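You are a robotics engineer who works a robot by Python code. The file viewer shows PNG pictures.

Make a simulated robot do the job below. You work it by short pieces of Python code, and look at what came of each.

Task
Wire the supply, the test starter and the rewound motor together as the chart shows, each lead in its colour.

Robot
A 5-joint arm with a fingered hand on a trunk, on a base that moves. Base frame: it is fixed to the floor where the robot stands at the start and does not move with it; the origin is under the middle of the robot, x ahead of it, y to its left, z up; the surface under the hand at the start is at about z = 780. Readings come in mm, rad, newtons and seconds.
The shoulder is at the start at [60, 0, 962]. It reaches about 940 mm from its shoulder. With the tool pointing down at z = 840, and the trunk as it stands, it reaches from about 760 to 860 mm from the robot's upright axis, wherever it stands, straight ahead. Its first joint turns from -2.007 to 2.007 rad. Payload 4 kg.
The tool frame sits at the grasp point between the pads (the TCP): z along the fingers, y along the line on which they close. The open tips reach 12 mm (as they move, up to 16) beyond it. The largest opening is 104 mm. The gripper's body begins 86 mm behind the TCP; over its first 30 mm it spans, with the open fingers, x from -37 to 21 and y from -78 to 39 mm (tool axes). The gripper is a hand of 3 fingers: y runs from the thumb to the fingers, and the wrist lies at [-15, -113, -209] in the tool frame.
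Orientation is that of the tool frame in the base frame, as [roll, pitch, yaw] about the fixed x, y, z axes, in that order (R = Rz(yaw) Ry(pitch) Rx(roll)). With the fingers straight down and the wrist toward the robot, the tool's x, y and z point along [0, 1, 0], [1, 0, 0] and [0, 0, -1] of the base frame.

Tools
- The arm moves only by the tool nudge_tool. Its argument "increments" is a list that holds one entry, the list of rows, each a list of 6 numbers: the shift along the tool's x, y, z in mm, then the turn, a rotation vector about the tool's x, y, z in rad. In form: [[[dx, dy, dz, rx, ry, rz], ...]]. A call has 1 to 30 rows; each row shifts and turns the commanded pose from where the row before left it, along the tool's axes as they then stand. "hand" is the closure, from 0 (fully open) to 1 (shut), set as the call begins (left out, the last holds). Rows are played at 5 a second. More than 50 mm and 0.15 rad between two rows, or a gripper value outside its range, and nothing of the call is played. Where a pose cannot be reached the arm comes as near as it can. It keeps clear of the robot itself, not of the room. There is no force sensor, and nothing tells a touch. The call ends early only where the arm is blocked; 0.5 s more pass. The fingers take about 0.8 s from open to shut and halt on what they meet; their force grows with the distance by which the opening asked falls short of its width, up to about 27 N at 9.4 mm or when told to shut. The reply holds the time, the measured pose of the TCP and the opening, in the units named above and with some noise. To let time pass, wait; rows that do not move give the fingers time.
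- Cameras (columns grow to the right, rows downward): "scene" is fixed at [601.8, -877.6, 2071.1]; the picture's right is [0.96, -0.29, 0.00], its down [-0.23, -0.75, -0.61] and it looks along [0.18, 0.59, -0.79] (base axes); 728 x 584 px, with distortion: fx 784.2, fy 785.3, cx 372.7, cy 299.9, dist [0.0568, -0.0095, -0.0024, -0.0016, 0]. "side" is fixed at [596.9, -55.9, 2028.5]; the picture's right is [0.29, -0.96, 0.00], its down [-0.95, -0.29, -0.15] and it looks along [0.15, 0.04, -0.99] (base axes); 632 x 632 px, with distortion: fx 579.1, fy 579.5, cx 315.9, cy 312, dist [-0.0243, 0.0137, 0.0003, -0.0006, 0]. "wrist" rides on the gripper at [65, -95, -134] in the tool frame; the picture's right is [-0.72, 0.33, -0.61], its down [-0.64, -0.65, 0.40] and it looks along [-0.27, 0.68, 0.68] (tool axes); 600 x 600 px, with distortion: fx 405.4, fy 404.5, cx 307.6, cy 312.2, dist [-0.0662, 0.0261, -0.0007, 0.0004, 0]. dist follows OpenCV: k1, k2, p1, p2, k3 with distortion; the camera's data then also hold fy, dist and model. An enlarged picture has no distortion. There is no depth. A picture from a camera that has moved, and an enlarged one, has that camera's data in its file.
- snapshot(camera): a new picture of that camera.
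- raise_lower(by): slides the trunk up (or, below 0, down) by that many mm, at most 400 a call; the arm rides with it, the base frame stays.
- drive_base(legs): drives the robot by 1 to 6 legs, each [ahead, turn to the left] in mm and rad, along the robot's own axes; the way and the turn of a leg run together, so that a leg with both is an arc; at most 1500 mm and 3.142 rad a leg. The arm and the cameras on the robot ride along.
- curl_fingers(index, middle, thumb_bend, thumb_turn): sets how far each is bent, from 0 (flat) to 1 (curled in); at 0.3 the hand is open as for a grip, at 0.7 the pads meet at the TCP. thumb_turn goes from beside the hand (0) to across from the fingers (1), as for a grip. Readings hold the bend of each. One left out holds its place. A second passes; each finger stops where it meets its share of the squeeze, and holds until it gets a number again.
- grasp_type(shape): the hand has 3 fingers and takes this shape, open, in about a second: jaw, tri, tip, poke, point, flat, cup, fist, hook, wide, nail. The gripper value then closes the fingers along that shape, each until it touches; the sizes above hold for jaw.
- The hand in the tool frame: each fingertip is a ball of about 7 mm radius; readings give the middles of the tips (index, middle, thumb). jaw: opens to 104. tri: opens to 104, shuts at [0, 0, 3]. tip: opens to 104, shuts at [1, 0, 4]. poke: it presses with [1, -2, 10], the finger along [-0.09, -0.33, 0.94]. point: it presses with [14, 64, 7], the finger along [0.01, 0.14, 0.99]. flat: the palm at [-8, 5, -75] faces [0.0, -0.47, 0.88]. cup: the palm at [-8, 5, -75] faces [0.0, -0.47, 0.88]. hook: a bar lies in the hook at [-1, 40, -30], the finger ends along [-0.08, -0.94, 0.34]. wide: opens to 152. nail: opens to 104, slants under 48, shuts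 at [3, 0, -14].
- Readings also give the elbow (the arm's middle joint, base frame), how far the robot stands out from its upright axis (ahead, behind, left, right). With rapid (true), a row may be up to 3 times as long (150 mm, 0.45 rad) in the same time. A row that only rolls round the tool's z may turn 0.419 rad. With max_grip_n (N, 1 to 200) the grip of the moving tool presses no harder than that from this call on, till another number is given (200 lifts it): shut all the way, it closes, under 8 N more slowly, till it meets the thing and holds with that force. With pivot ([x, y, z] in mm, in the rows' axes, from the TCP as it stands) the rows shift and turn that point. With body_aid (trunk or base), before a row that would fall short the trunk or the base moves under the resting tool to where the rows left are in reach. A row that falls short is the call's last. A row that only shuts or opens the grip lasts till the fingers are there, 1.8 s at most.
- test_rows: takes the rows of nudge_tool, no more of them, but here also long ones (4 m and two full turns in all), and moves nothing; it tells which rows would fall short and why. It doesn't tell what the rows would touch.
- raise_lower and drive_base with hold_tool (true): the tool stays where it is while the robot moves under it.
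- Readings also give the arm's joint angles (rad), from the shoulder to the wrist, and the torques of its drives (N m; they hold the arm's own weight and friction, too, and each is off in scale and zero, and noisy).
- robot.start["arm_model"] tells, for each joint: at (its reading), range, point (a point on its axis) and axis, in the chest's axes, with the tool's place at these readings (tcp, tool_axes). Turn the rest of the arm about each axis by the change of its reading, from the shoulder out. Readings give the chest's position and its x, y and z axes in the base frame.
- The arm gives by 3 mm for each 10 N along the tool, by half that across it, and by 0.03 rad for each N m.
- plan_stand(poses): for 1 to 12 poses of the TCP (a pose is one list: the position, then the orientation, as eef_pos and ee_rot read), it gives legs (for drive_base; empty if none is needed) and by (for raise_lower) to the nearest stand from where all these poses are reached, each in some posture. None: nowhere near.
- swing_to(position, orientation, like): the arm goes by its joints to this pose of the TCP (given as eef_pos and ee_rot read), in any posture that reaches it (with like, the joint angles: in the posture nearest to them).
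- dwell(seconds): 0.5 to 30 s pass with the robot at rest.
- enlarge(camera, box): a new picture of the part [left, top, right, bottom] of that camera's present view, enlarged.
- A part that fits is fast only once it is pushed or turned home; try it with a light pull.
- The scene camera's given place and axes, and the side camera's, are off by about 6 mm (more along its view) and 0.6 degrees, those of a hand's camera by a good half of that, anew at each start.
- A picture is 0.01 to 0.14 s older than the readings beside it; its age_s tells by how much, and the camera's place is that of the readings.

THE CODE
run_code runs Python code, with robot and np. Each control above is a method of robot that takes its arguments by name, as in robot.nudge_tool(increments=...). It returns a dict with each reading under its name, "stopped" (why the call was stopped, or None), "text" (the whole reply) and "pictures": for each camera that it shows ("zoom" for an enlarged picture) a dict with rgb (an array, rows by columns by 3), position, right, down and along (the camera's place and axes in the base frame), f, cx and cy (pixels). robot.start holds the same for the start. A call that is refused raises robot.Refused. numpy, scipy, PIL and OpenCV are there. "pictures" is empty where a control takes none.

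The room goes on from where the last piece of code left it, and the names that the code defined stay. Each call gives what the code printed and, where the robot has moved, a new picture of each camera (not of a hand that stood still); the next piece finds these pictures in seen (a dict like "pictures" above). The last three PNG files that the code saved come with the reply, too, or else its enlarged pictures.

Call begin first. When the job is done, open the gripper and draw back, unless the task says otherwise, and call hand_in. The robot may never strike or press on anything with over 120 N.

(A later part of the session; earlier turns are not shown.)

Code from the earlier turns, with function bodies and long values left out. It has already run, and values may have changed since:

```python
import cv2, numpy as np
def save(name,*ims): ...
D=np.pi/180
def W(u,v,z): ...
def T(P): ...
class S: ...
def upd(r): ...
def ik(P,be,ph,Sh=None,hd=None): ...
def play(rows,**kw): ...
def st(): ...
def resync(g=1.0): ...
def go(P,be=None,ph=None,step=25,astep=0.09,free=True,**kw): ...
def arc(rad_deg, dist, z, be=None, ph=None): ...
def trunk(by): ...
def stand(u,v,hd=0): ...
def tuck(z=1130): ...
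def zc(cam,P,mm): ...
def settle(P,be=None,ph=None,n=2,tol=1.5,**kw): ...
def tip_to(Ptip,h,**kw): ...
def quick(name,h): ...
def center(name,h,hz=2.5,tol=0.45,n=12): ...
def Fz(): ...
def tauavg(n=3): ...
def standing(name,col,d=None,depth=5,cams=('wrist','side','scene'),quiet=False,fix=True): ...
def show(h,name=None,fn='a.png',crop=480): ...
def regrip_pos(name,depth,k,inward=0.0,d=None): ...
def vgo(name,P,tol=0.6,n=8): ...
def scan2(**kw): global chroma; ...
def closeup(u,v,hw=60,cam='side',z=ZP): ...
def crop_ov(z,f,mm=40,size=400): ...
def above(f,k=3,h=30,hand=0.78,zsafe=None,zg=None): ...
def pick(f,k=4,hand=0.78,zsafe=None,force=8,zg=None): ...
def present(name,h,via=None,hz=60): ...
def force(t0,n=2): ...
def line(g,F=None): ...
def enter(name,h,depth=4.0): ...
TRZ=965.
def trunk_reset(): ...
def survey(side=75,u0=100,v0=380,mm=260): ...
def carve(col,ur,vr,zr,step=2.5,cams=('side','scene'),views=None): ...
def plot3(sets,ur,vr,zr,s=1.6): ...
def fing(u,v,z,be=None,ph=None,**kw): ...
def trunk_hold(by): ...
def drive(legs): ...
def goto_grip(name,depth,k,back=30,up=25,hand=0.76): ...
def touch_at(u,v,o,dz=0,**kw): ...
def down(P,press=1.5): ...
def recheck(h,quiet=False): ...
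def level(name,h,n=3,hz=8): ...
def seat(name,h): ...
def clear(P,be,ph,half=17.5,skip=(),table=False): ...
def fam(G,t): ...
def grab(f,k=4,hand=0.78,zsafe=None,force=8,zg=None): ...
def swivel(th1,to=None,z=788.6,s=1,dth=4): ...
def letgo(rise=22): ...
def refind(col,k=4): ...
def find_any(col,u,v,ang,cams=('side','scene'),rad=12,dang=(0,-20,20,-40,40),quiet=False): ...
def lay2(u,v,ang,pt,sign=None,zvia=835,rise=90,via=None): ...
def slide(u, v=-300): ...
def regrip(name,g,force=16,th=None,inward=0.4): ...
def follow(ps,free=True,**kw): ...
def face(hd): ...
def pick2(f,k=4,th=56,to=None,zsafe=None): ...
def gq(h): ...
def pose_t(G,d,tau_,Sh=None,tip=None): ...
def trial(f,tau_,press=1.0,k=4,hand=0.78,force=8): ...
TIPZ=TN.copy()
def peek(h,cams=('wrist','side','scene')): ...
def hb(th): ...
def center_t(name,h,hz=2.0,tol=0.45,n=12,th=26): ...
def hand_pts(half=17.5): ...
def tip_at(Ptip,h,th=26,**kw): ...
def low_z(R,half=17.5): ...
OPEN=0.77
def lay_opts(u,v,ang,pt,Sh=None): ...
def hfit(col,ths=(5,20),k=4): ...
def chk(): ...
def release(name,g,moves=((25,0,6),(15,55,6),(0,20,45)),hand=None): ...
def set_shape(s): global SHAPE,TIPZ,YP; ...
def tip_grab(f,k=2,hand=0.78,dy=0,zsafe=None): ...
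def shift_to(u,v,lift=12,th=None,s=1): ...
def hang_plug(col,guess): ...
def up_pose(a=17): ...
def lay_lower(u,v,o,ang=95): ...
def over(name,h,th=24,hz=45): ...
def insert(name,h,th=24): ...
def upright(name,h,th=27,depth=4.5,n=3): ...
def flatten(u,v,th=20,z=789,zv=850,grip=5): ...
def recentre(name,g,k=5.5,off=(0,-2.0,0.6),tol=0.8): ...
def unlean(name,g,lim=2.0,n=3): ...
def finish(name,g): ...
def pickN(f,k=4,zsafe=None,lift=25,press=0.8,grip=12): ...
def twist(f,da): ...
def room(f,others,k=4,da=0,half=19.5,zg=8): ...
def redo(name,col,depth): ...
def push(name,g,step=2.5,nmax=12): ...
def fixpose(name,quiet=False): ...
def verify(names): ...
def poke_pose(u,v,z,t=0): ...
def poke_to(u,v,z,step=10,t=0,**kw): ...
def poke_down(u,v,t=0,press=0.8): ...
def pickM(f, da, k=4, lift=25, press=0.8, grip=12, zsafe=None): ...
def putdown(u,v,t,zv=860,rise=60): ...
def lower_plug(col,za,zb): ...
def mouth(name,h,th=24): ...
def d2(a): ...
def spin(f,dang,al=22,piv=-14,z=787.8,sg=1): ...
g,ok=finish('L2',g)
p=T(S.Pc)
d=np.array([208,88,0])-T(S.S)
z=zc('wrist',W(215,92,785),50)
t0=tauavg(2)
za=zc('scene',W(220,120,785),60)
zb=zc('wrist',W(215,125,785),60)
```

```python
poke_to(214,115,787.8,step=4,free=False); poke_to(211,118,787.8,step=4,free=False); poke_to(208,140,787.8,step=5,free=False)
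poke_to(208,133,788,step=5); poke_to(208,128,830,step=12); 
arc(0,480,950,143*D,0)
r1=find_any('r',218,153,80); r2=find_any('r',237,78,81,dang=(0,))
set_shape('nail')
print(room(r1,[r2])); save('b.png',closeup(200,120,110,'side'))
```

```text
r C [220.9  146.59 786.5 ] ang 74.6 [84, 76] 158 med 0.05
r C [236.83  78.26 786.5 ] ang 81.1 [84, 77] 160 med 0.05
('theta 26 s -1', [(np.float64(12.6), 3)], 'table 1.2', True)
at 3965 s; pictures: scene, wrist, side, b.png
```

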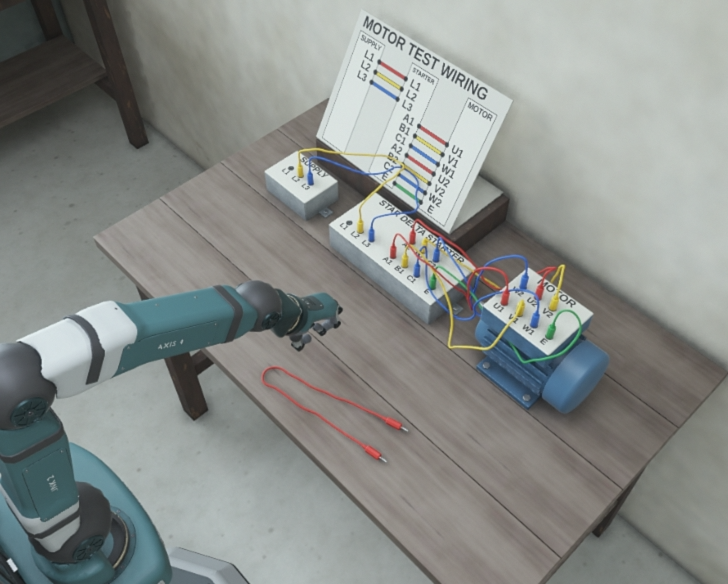

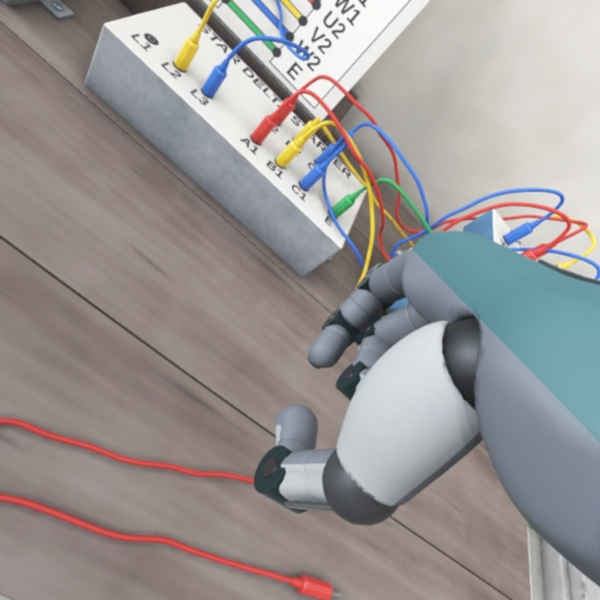

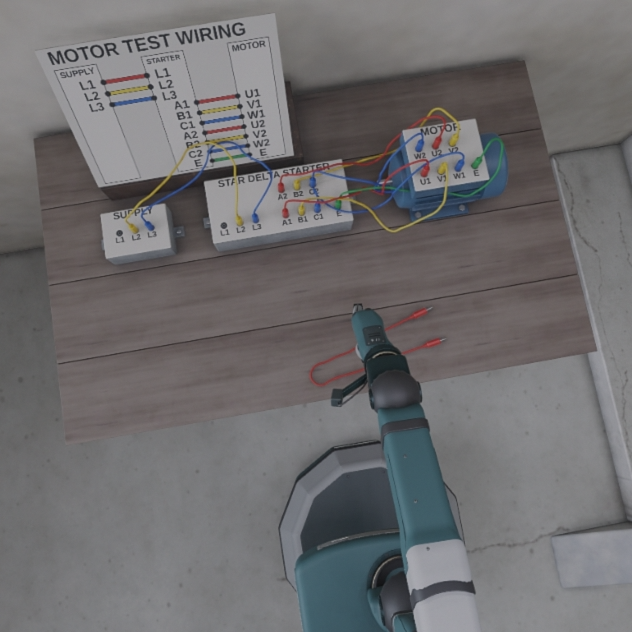

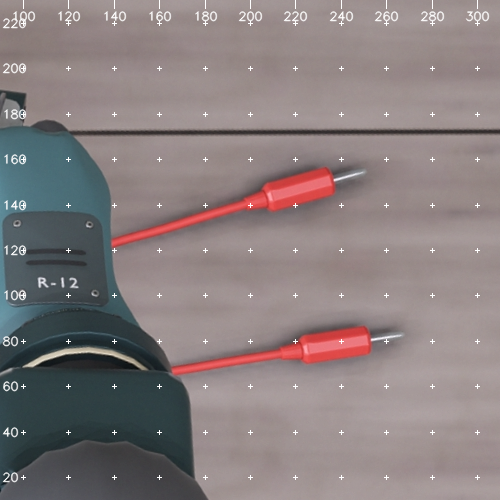

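```python
tuck(); stand(140,-430,0)
r1=find_any('r',*T(r1['C'])[:2],r1['ang'],dang=(0,)); print(room(r1,[r2]))
arc(8,490,950,145*D,0)
h=pickN(r1,4,lift=25)
save('c.png',h['pre'],zc('wrist',S.P+S.R@TIPZ,40)); st()
```

```text
TCP(uvz) [ 140.73  130.26 1133.6 ] radial 1.8 be 135.2 ph 0.2 w 25.1 q [ 0.03 -0.1   1.71  0.75  0.  ] base [ 139.73 -430.15  959.3 ] hd 0.3 t 3976.7
r C [220.97 146.58 786.5 ] ang 74.7 [4, 76] 78 med 0.03
('theta 19 s -1', [(np.float64(12.6), 3)], 'table 1.3', True)
pick theta 18.9 s -1.0 be 139.1 ph -29.7 q [ 0.15  0.41  0.    2.14  0.   -0.13 -0.52]
wrist check [ 0.89 -0.9   0.  ] [57] dy -1.2
down err [-1.4   0.83 -0.24] Fz -0.4
w 6.3 [3.8, 6.9, -12.8] [2.1, -16.4, -15.5]
held: theta 15.5 pt [-0.96 -0.02  0.27] k 6.9 off [ 1.51 -2.17  5.33] tt [-32.74  -2.8    0.84] [57] 57 dil [0.14]
TCP(uvz) [222.39 147.95 800.7 ] radial 8.5 be 138.9 ph -29.5 w 6.3 q [ 0.14  0.36  2.13 -0.07 -0.52] base [ 139.73 -430.15  959.3 ] hd 0.4 t 3990.8
at 3991 s; pictures: scene, wrist, side, c.png
```

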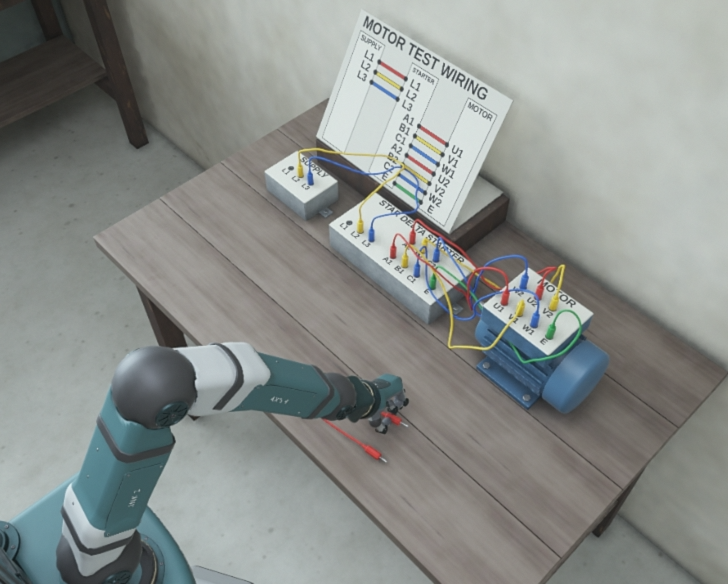

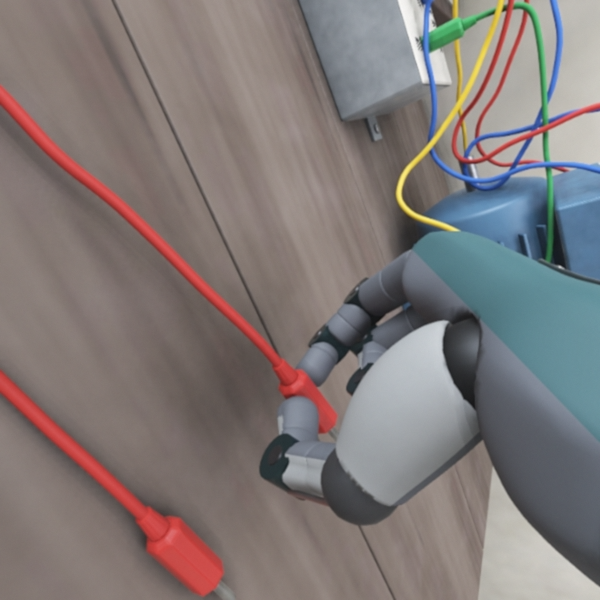

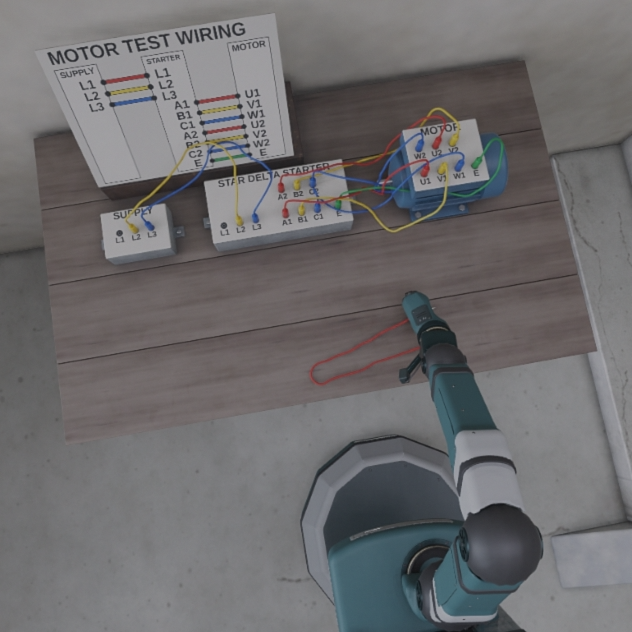

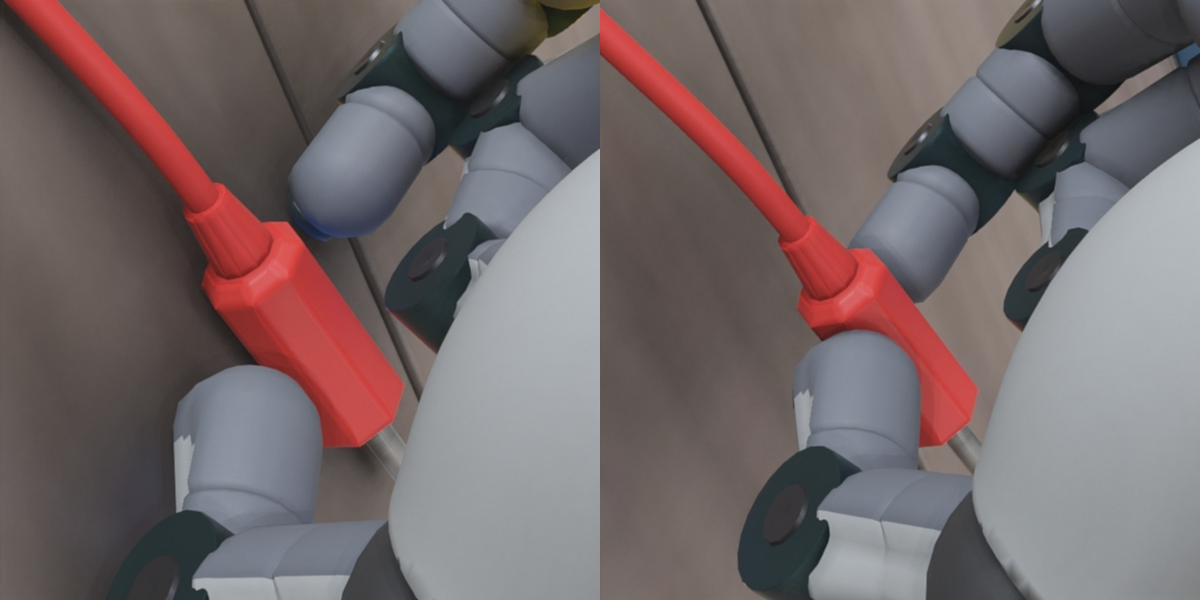

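```python
print(gq(h))
P0=S.Pc.copy(); go(P0-[0,0,18],step=8); go(P0-[0,0,23],step=3,free=False); play([[0]*6]*3,hand=OPEN); go(P0+[0,0,10],step=8)
r1=find_any('r',221,146.6,74.7,cams=('wrist','scene'),dang=(0,))
h=pickN(r1,3,lift=25,press=2.5); print(gq(h))
save('d.png',h['pre'],zc('wrist',S.P+S.R@TIPZ,40)); st()
```

```text
5.531795532847182
r C [221.03 142.46 786.5 ] ang 74.6 [79, 38] 97 med 0.06
pick theta 19.2 s -1.0 be 139.0 ph -30.0 q [ 0.15  0.41  0.    2.15  0.   -0.13 -0.52]
wrist check [0.64 0.59 0.  ] [59] dy 0.1
down err [-0.54  0.27  1.04] Fz 2.4
w 7.8 [3.7, 10.6, -14.0] [2.8, -12.4, -15.0]
held: theta 18.0 pt [-0.95 -0.02  0.31] k 4.6 off [ 0.6  -2.15  1.71] tt [-30.95  -2.79  -1.89] [58] 58 dil [0.03]
1.7996990666620847
TCP(uvz) [224.08 143.07 800.8 ] radial 8.8 be 139.0 ph -30.2 w 7.8 q [ 0.15  0.35  2.15 -0.07 -0.53] base [ 139.64 -430.1   959.3 ] hd 0.4 t 4004.6
at 4005 s; pictures: scene, wrist, side, d.png
```

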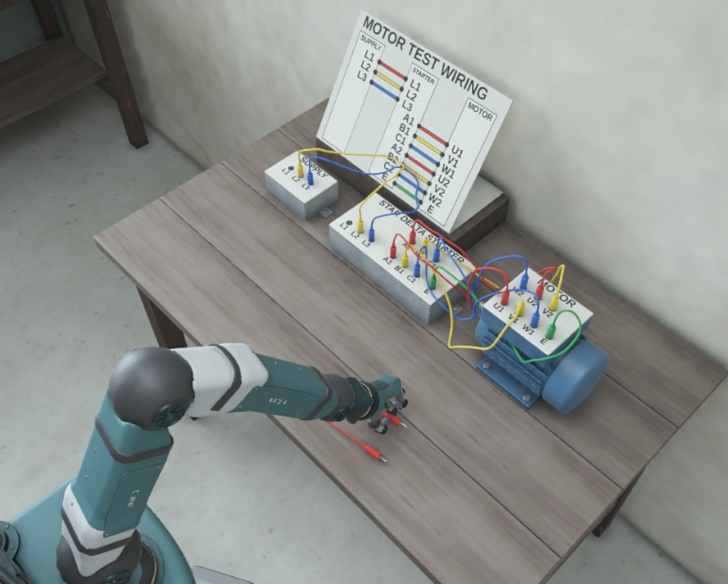

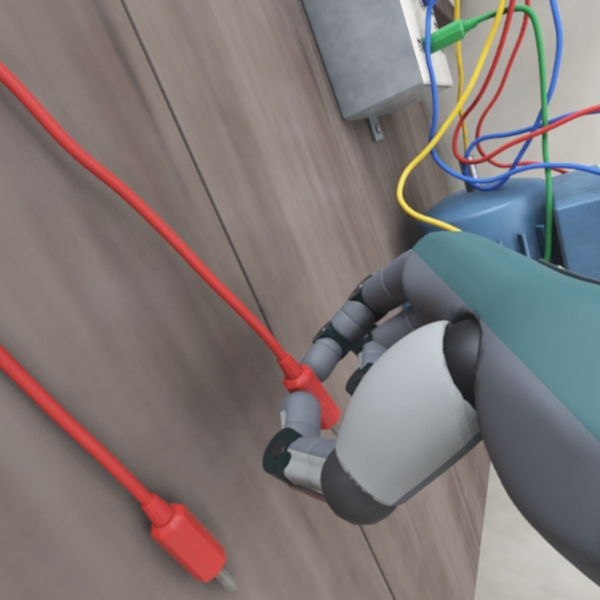

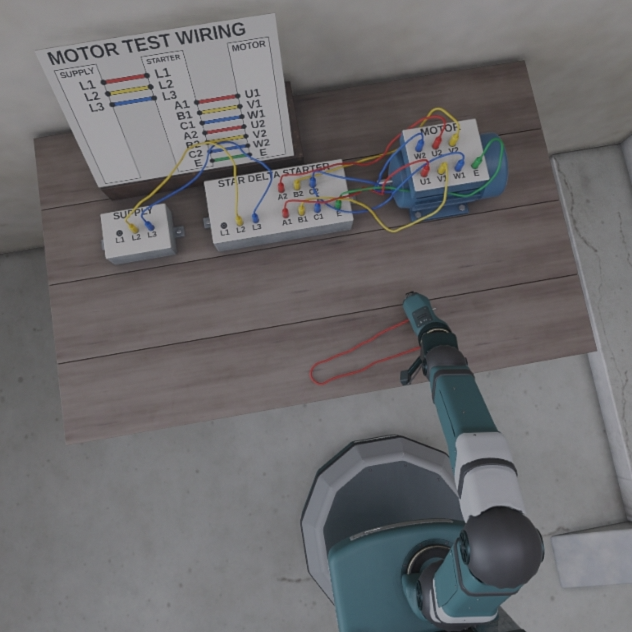

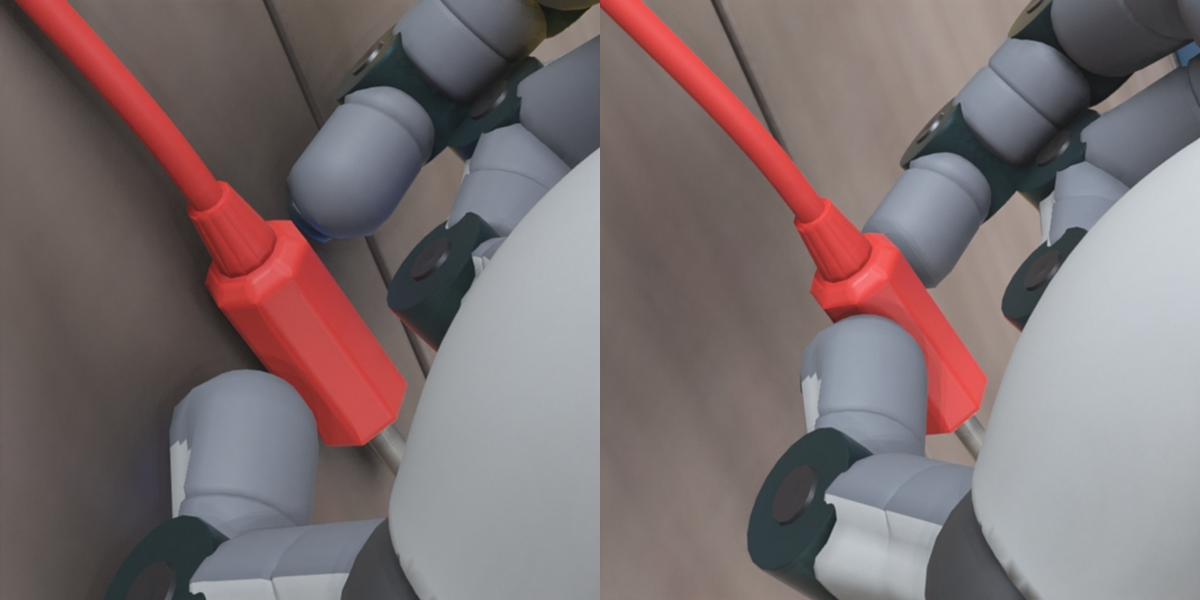

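```python
b5,p5=hb(5)
go(W(215,175,880),step=14); chk()
go(W(190,205,980),(S.be+b5)/2,(S.ph+p5)/2,step=16); chk()
go(W(150,220,1090),b5,p5,step=16); chk()
go(W(130,220,1210),step=16); chk(); st()
```

```text
TCP(uvz) [ 129.32  219.73 1209.6 ] radial -4.5 be 93.8 ph -87.0 w 8.2 q [-0.08 -0.1   1.94 -0.21 -1.52] base [ 139.73 -430.15  959.3 ] hd 0.4 t 4013.2
at 4013 s; pictures: scene, wrist, side
```

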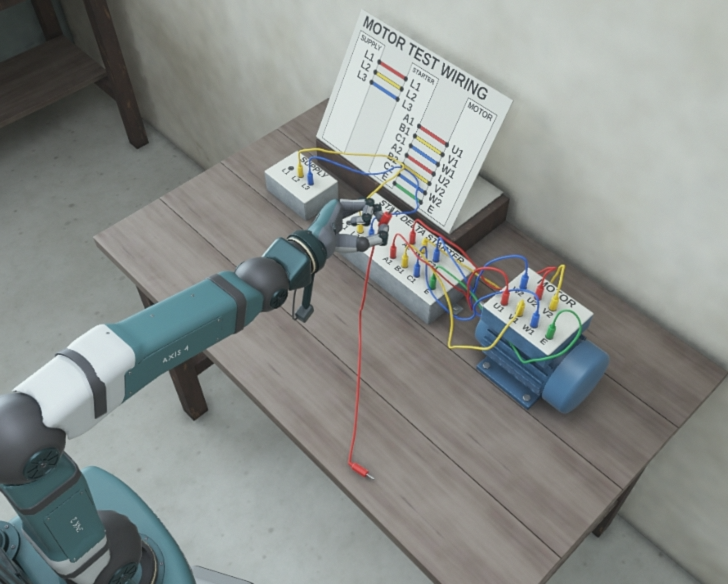

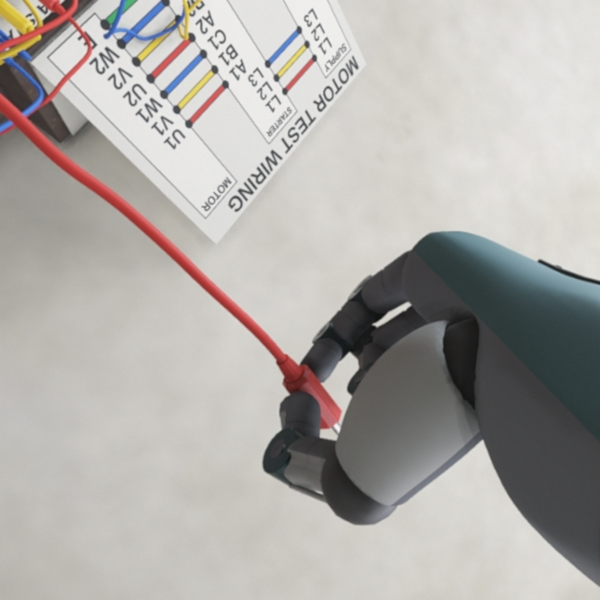

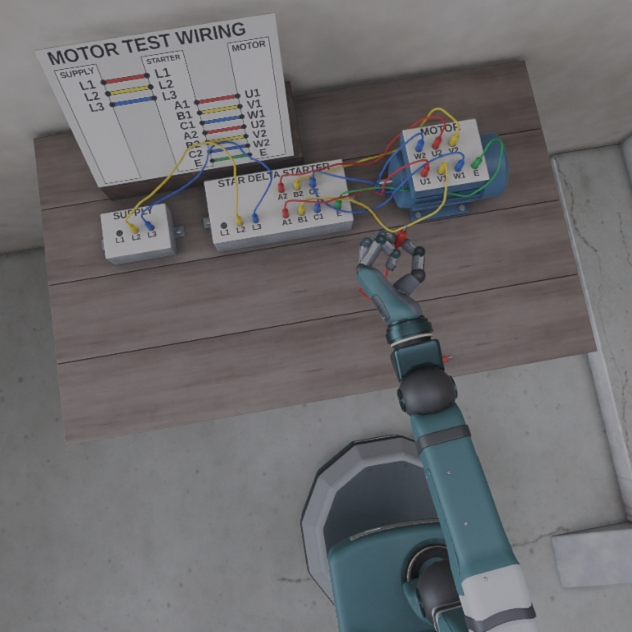

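```python
for i in range(8): trunk(25); chk()
upd(robot.dwell(seconds=2))
za=zc('scene',S.Pc-[0,0,555],110); zb=zc('side',S.Pc-[0,0,555],110); save('b.png',za,zb); st()
```

```text
TCP(uvz) [ 129.94  219.86 1409.7 ] radial -4.2 be 93.8 ph -87.0 w 7.7 q [-0.08 -0.1   1.94 -0.2  -1.52] base [ 139.01 -429.79 1159.1 ] hd 0.4 t 4027.7
at 4028 s; pictures: scene, wrist, side, b.png
```

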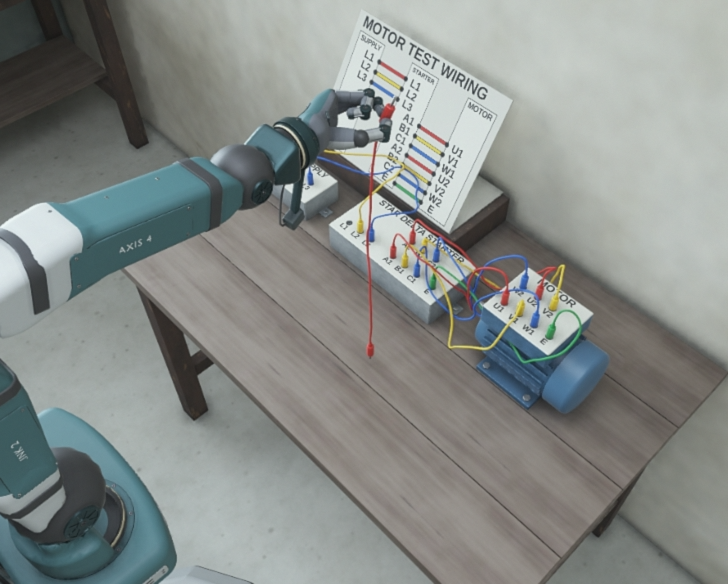

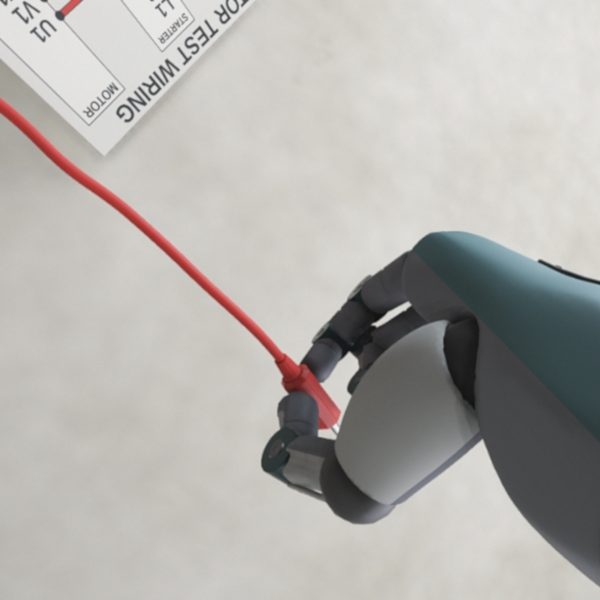

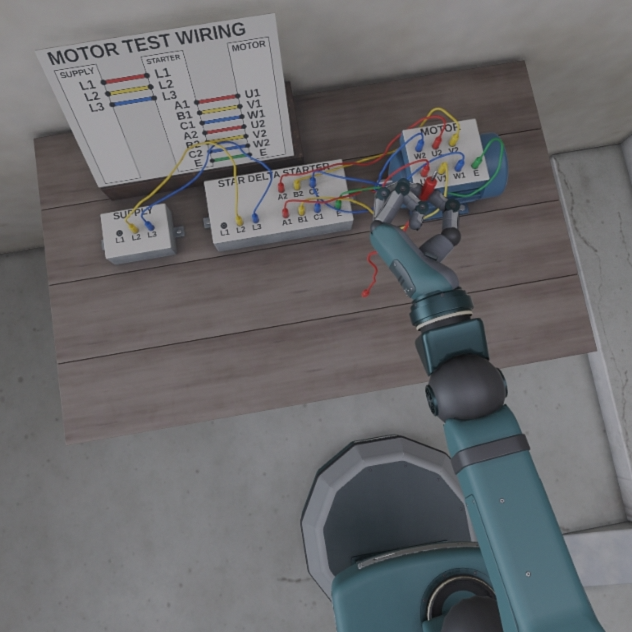

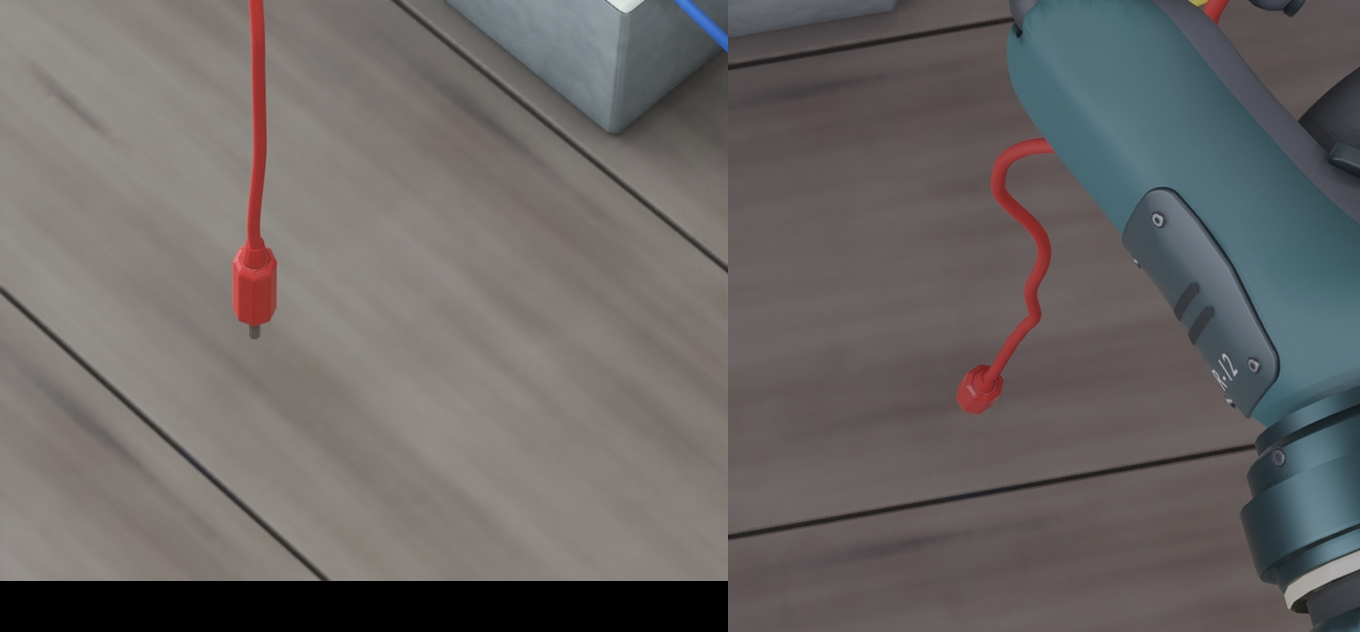

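```python
print(ik(W(-420,205,1410),S.be,S.ph))
go(W(-420,205,1410),step=18); chk(); upd(robot.dwell(seconds=3))
za=zc('scene',S.Pc-[0,0,555],90); zb=zc('side',S.Pc-[0,0,555],90); save('c.png',za,zb)
o=lower_plug('r',za,zb); print(o); st()
```

```text
[-0.82  0.56  0.    1.07  0.    0.02 -1.52]
lower plug [-406.52  173.5   852.32] [0.08533567865376071, 0.08533567865385412] [array([311., 365.]), array([373., 408.])]
[-13.33  31.45 557.65]
TCP(uvz) [-419.5  204.6 1409.8] radial -46.7 be 93.9 ph -87.0 w 7.6 q [-0.82  0.55  1.08  0.01 -1.52] base [ 138.79 -429.79 1159.1 ] hd 0.4 t 4040.1
at 4040 s; pictures: scene, wrist, side, c.png
```

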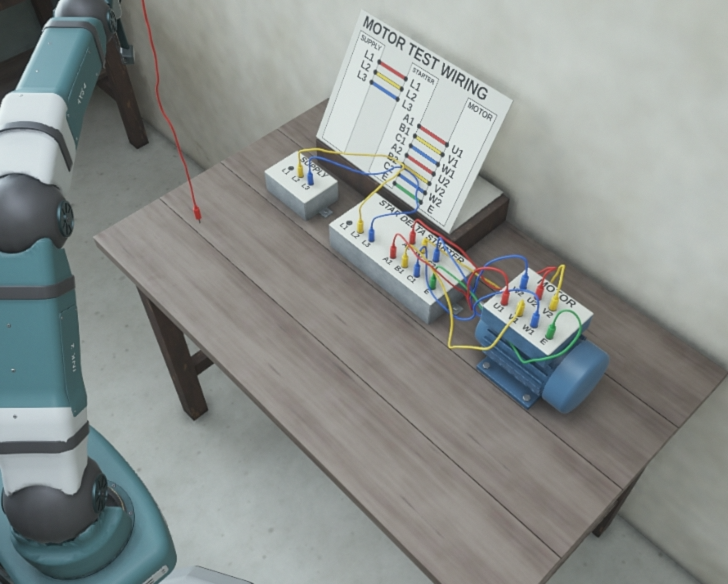

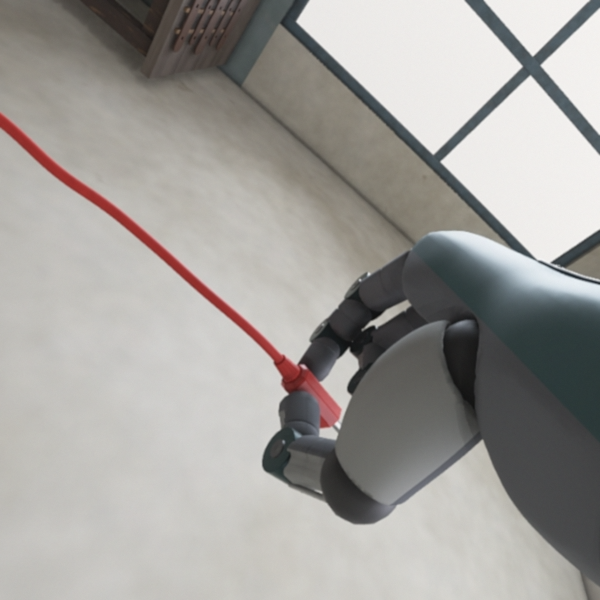

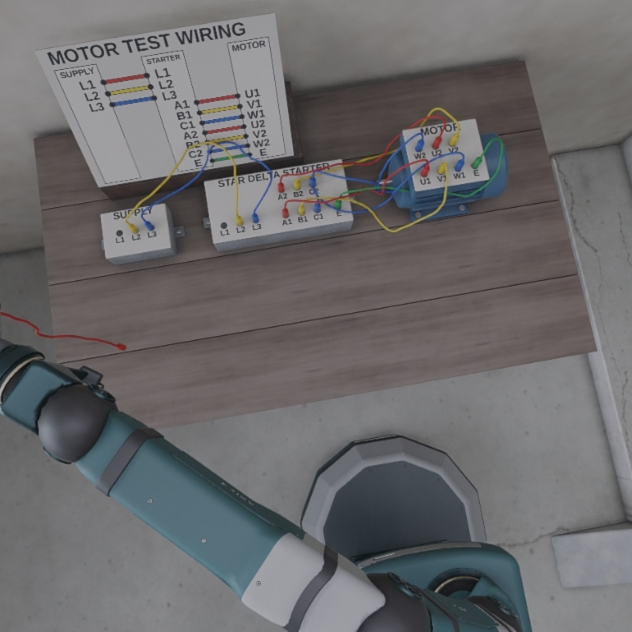

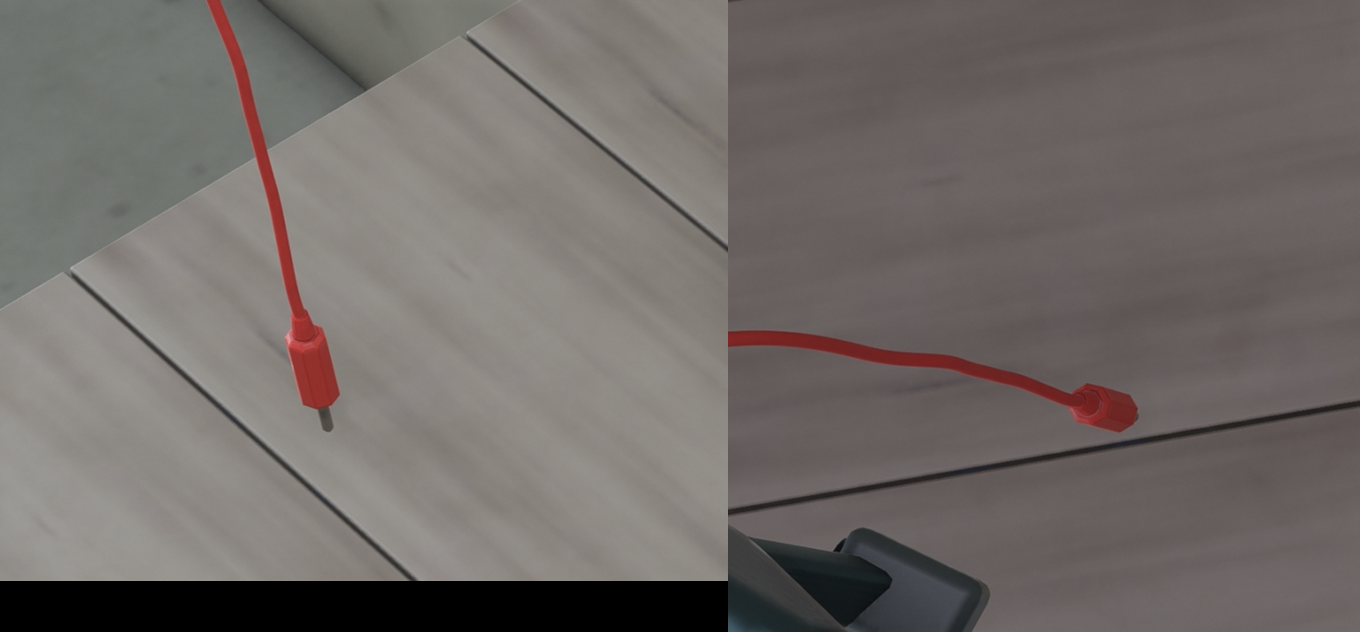

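```python
print(ik(W(-430+o[0],205+o[1],1375),S.be,S.ph))
lay_lower(-430,205,o,ang=98); chk()
go(W(-250,205,1190),step=12); chk()
za=zc('scene',W(-390,200,790),90); zb=zc('side',W(-390,200,790),90); save('d.png',za,zb); st()
```

```text
[-0.81  0.71  0.    0.91  0.    0.02 -1.52]
TCP(uvz) [-250.49  206.35 1189.4 ] radial -36.8 be 93.8 ph -87.1 w 7.6 q [-0.65  0.46  1.9  -0.72 -1.52] base [ 138.92 -429.74 1159.1 ] hd 0.4 t 4050.9
at 4051 s; pictures: scene, wrist, side, d.png
```

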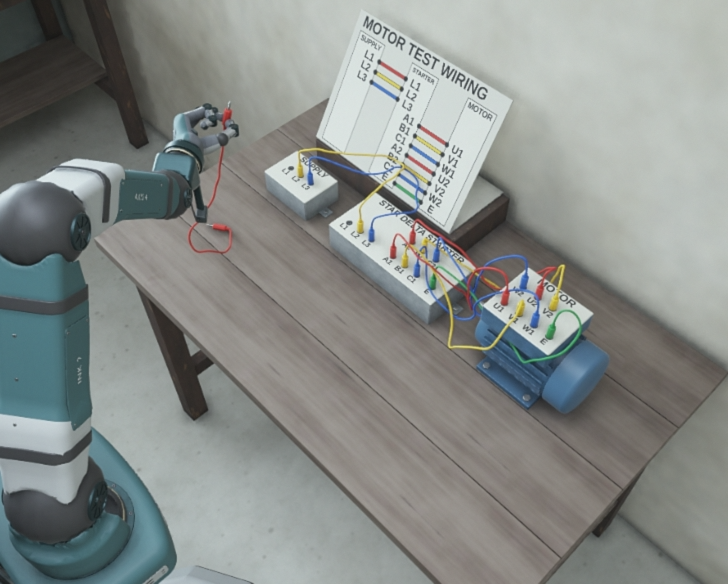

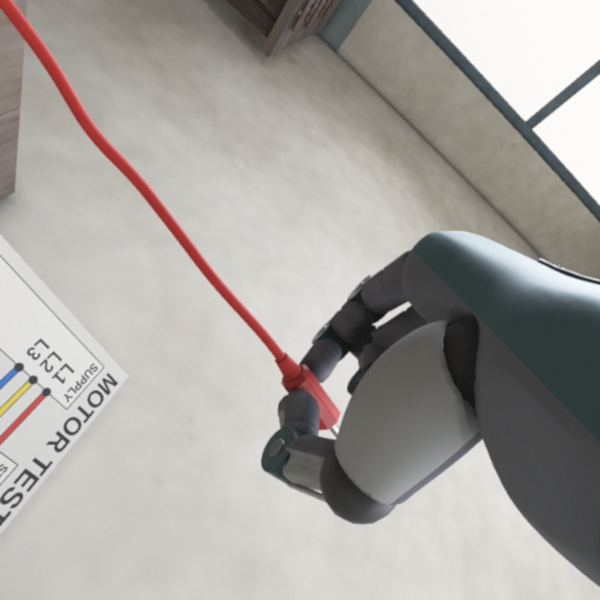

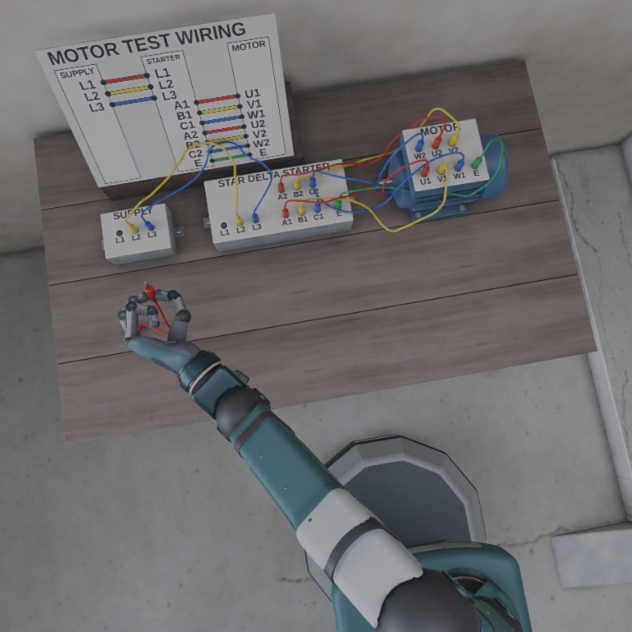

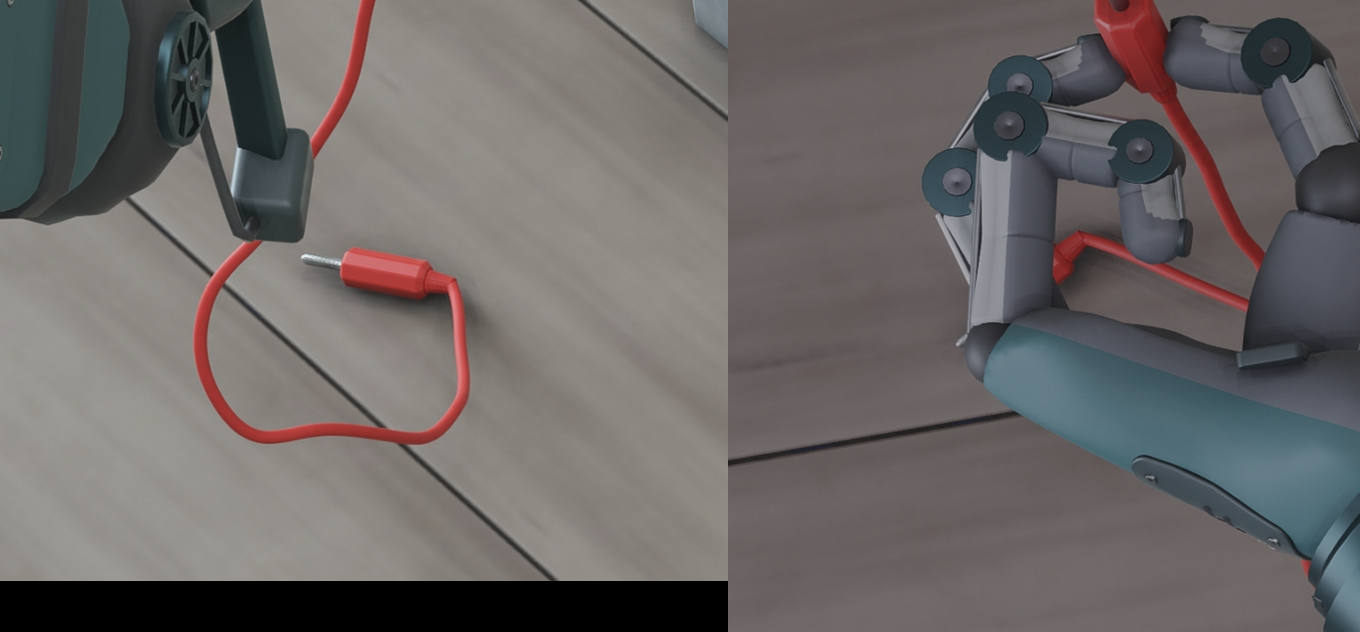

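```python
go(W(-150,200,1150),step=14); trunk(-65); chk()
go(W(-50,195,1070),step=14); trunk(-65); chk()
go(W(30,185,1000),120*D,-55*D,step=14); trunk(TRZ-S.C[2]); chk()
P,be,ph=fam(W(110,165,850),15*D); go(P,be,ph,step=14); chk()
f=find_any('r',-378,210,-115,rad=25); save('b.png',*f['views']); st()
```

```text
r C [-385.57  199.55  786.5 ] ang -121.5 [84, 12] 92 med 0.03
TCP(uvz) [114.7 167.3 836.7] radial -2.6 be 140.5 ph -23.8 w 7.6 q [-0.05  0.33  2.05  0.08 -0.41] base [ 138.43 -430.73  962.1 ] hd 0.4 t 4068.7
at 4069 s; pictures: scene, wrist, side, b.png
```

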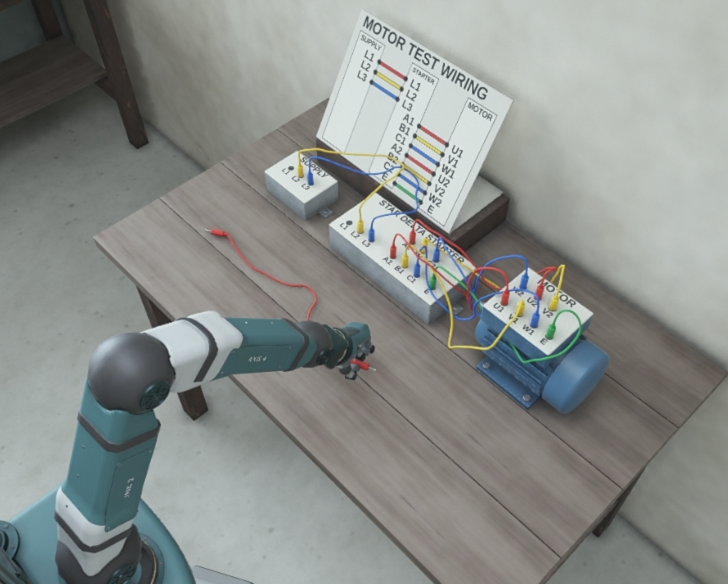

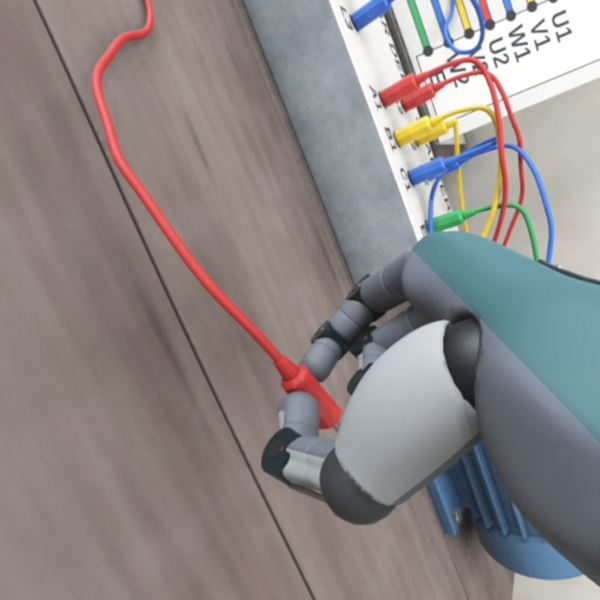

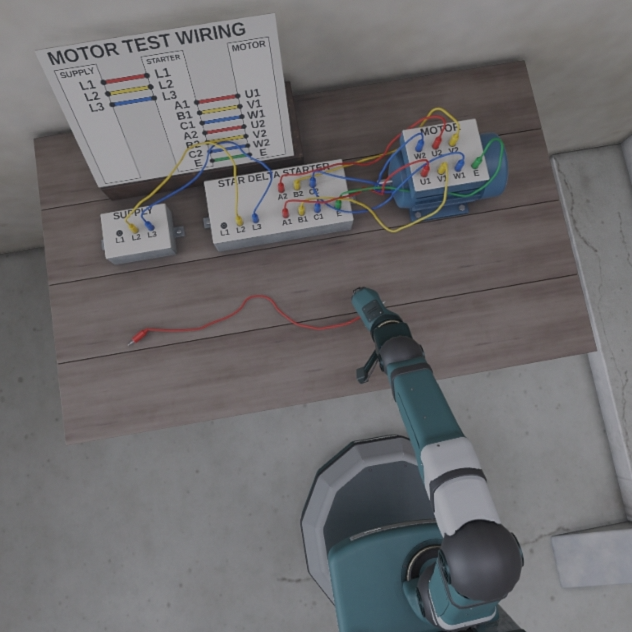

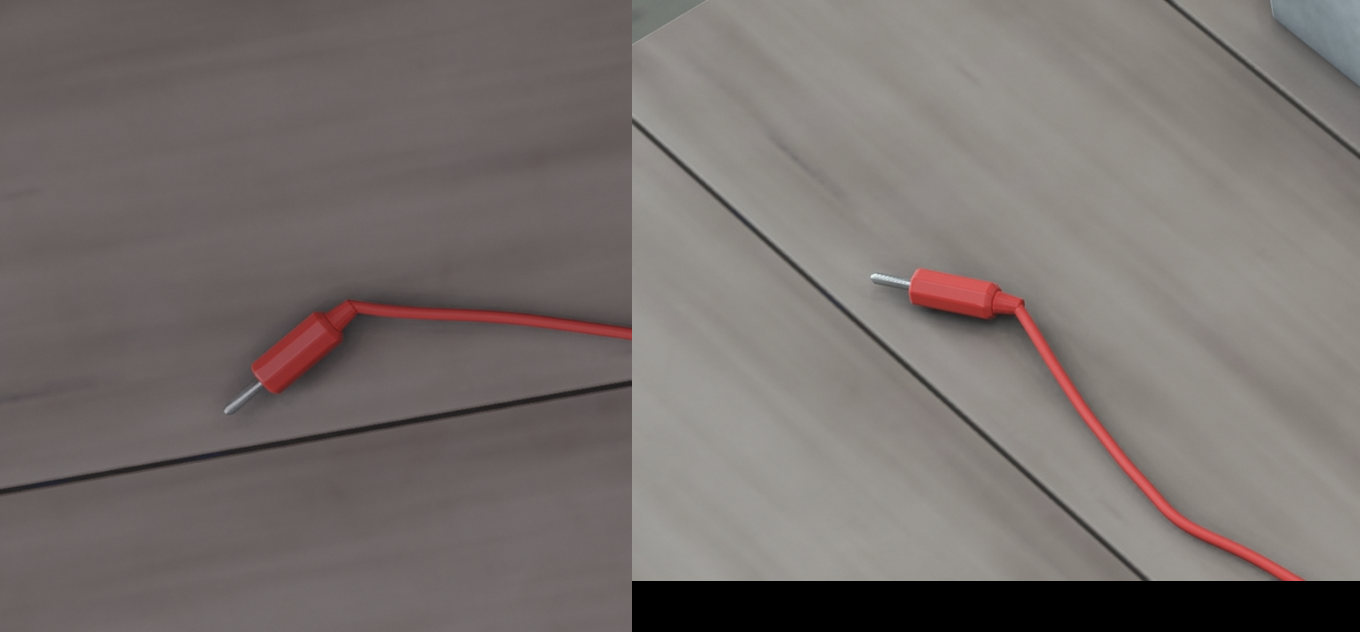

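```python
P,be,ph=fam(W(175,125,820),17*D); go(P,be,ph,step=10); chk()
f=find_any('r',-380,200,-110,rad=20,cams=('side',))
P,be,ph=fam(W(205,118,815),17*D); go(P,be,ph,step=8); chk()
f=find_any('r',*(T(f['C'])[:2]+[15,0]),-100,rad=20,cams=('side',)); save('c.png',*f['views']); st()
```

```text
r C [-352.68  182.46  786.5 ] ang -88.1 [83] 83 med 0.05
r C [-328.84  175.85  786.5 ] ang -82.3 [81] 79 med 0.07
TCP(uvz) [210.38 119.4  801.1 ] radial 8.0 be 139.9 ph -26.8 w 7.6 q [ 0.13  0.31  2.22 -0.09 -0.47] base [ 138.47 -430.64  962.1 ] hd 0.4 t 4073.8
at 4074 s; pictures: scene, wrist, side, c.png
```

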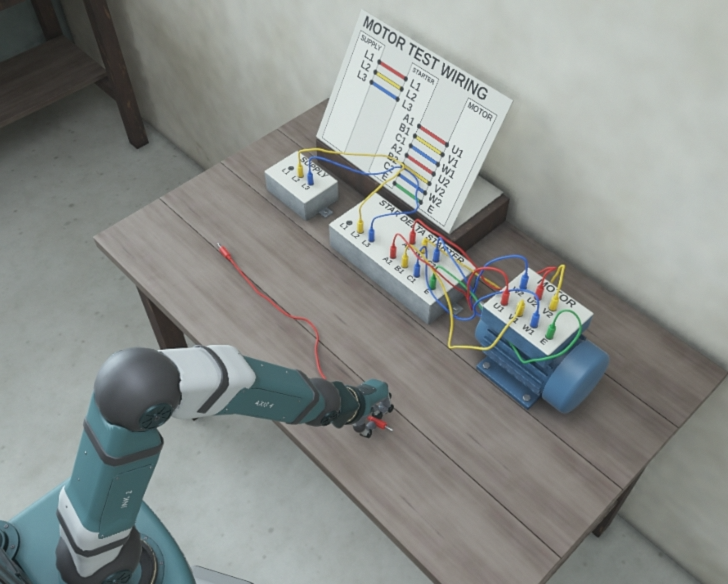

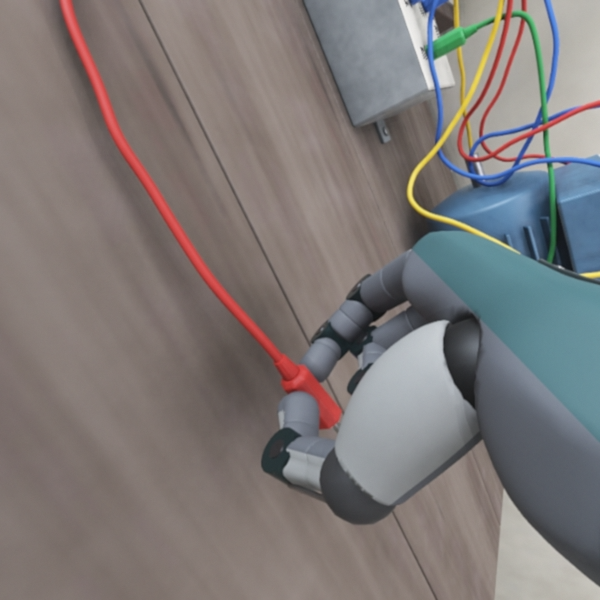

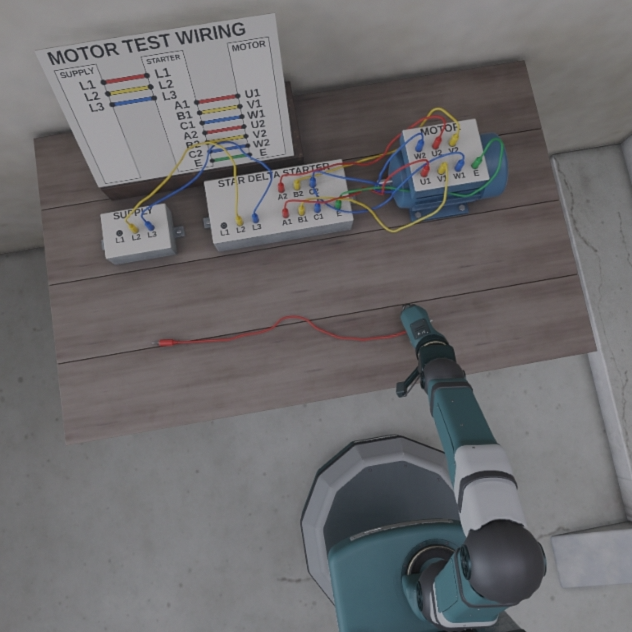

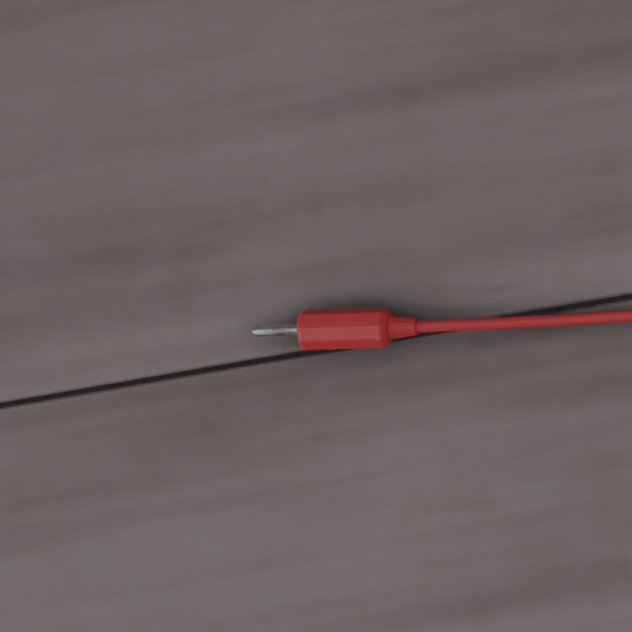

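```python
putdown(180,190,17,zv=815)
tuck(); 
f=find_any('r',-329,176,-82,dang=(0,)); r2=find_any('r',185,190,80,rad=20)
stand(-550,-450,0)
f=find_any('r',*T(f['C'])[:2],f['ang'],dang=(0,)); print(room(f,[]))
```

```text
putdown ('starter', 116.3, 4)
not found
r C [184.99 188.98 786.5 ] ang 74.3 [84, 76] 159 med 0.05
TCP(uvz) [-566.1   106.74 1133.2 ] radial -0.1 be 134.8 ph 0.1 w 25.1 q [ 0.03 -0.1   1.72  0.73 -0.  ] base [-549.75 -452.76  961.7 ] hd -1.6 t 4098.1
Traceback (most recent call last):
  File "code299", line 5, in <module>
    f=find_any('r',*T(f['C'])[:2],f['ang'],dang=(0,)); print(room(f,[]))
                      ~^^^^^
KeyError: 'C'
at 4098 s; pictures: scene, wrist, side, 6242_zoom.png, 6243_zoom.png, 6244_zoom.png
```

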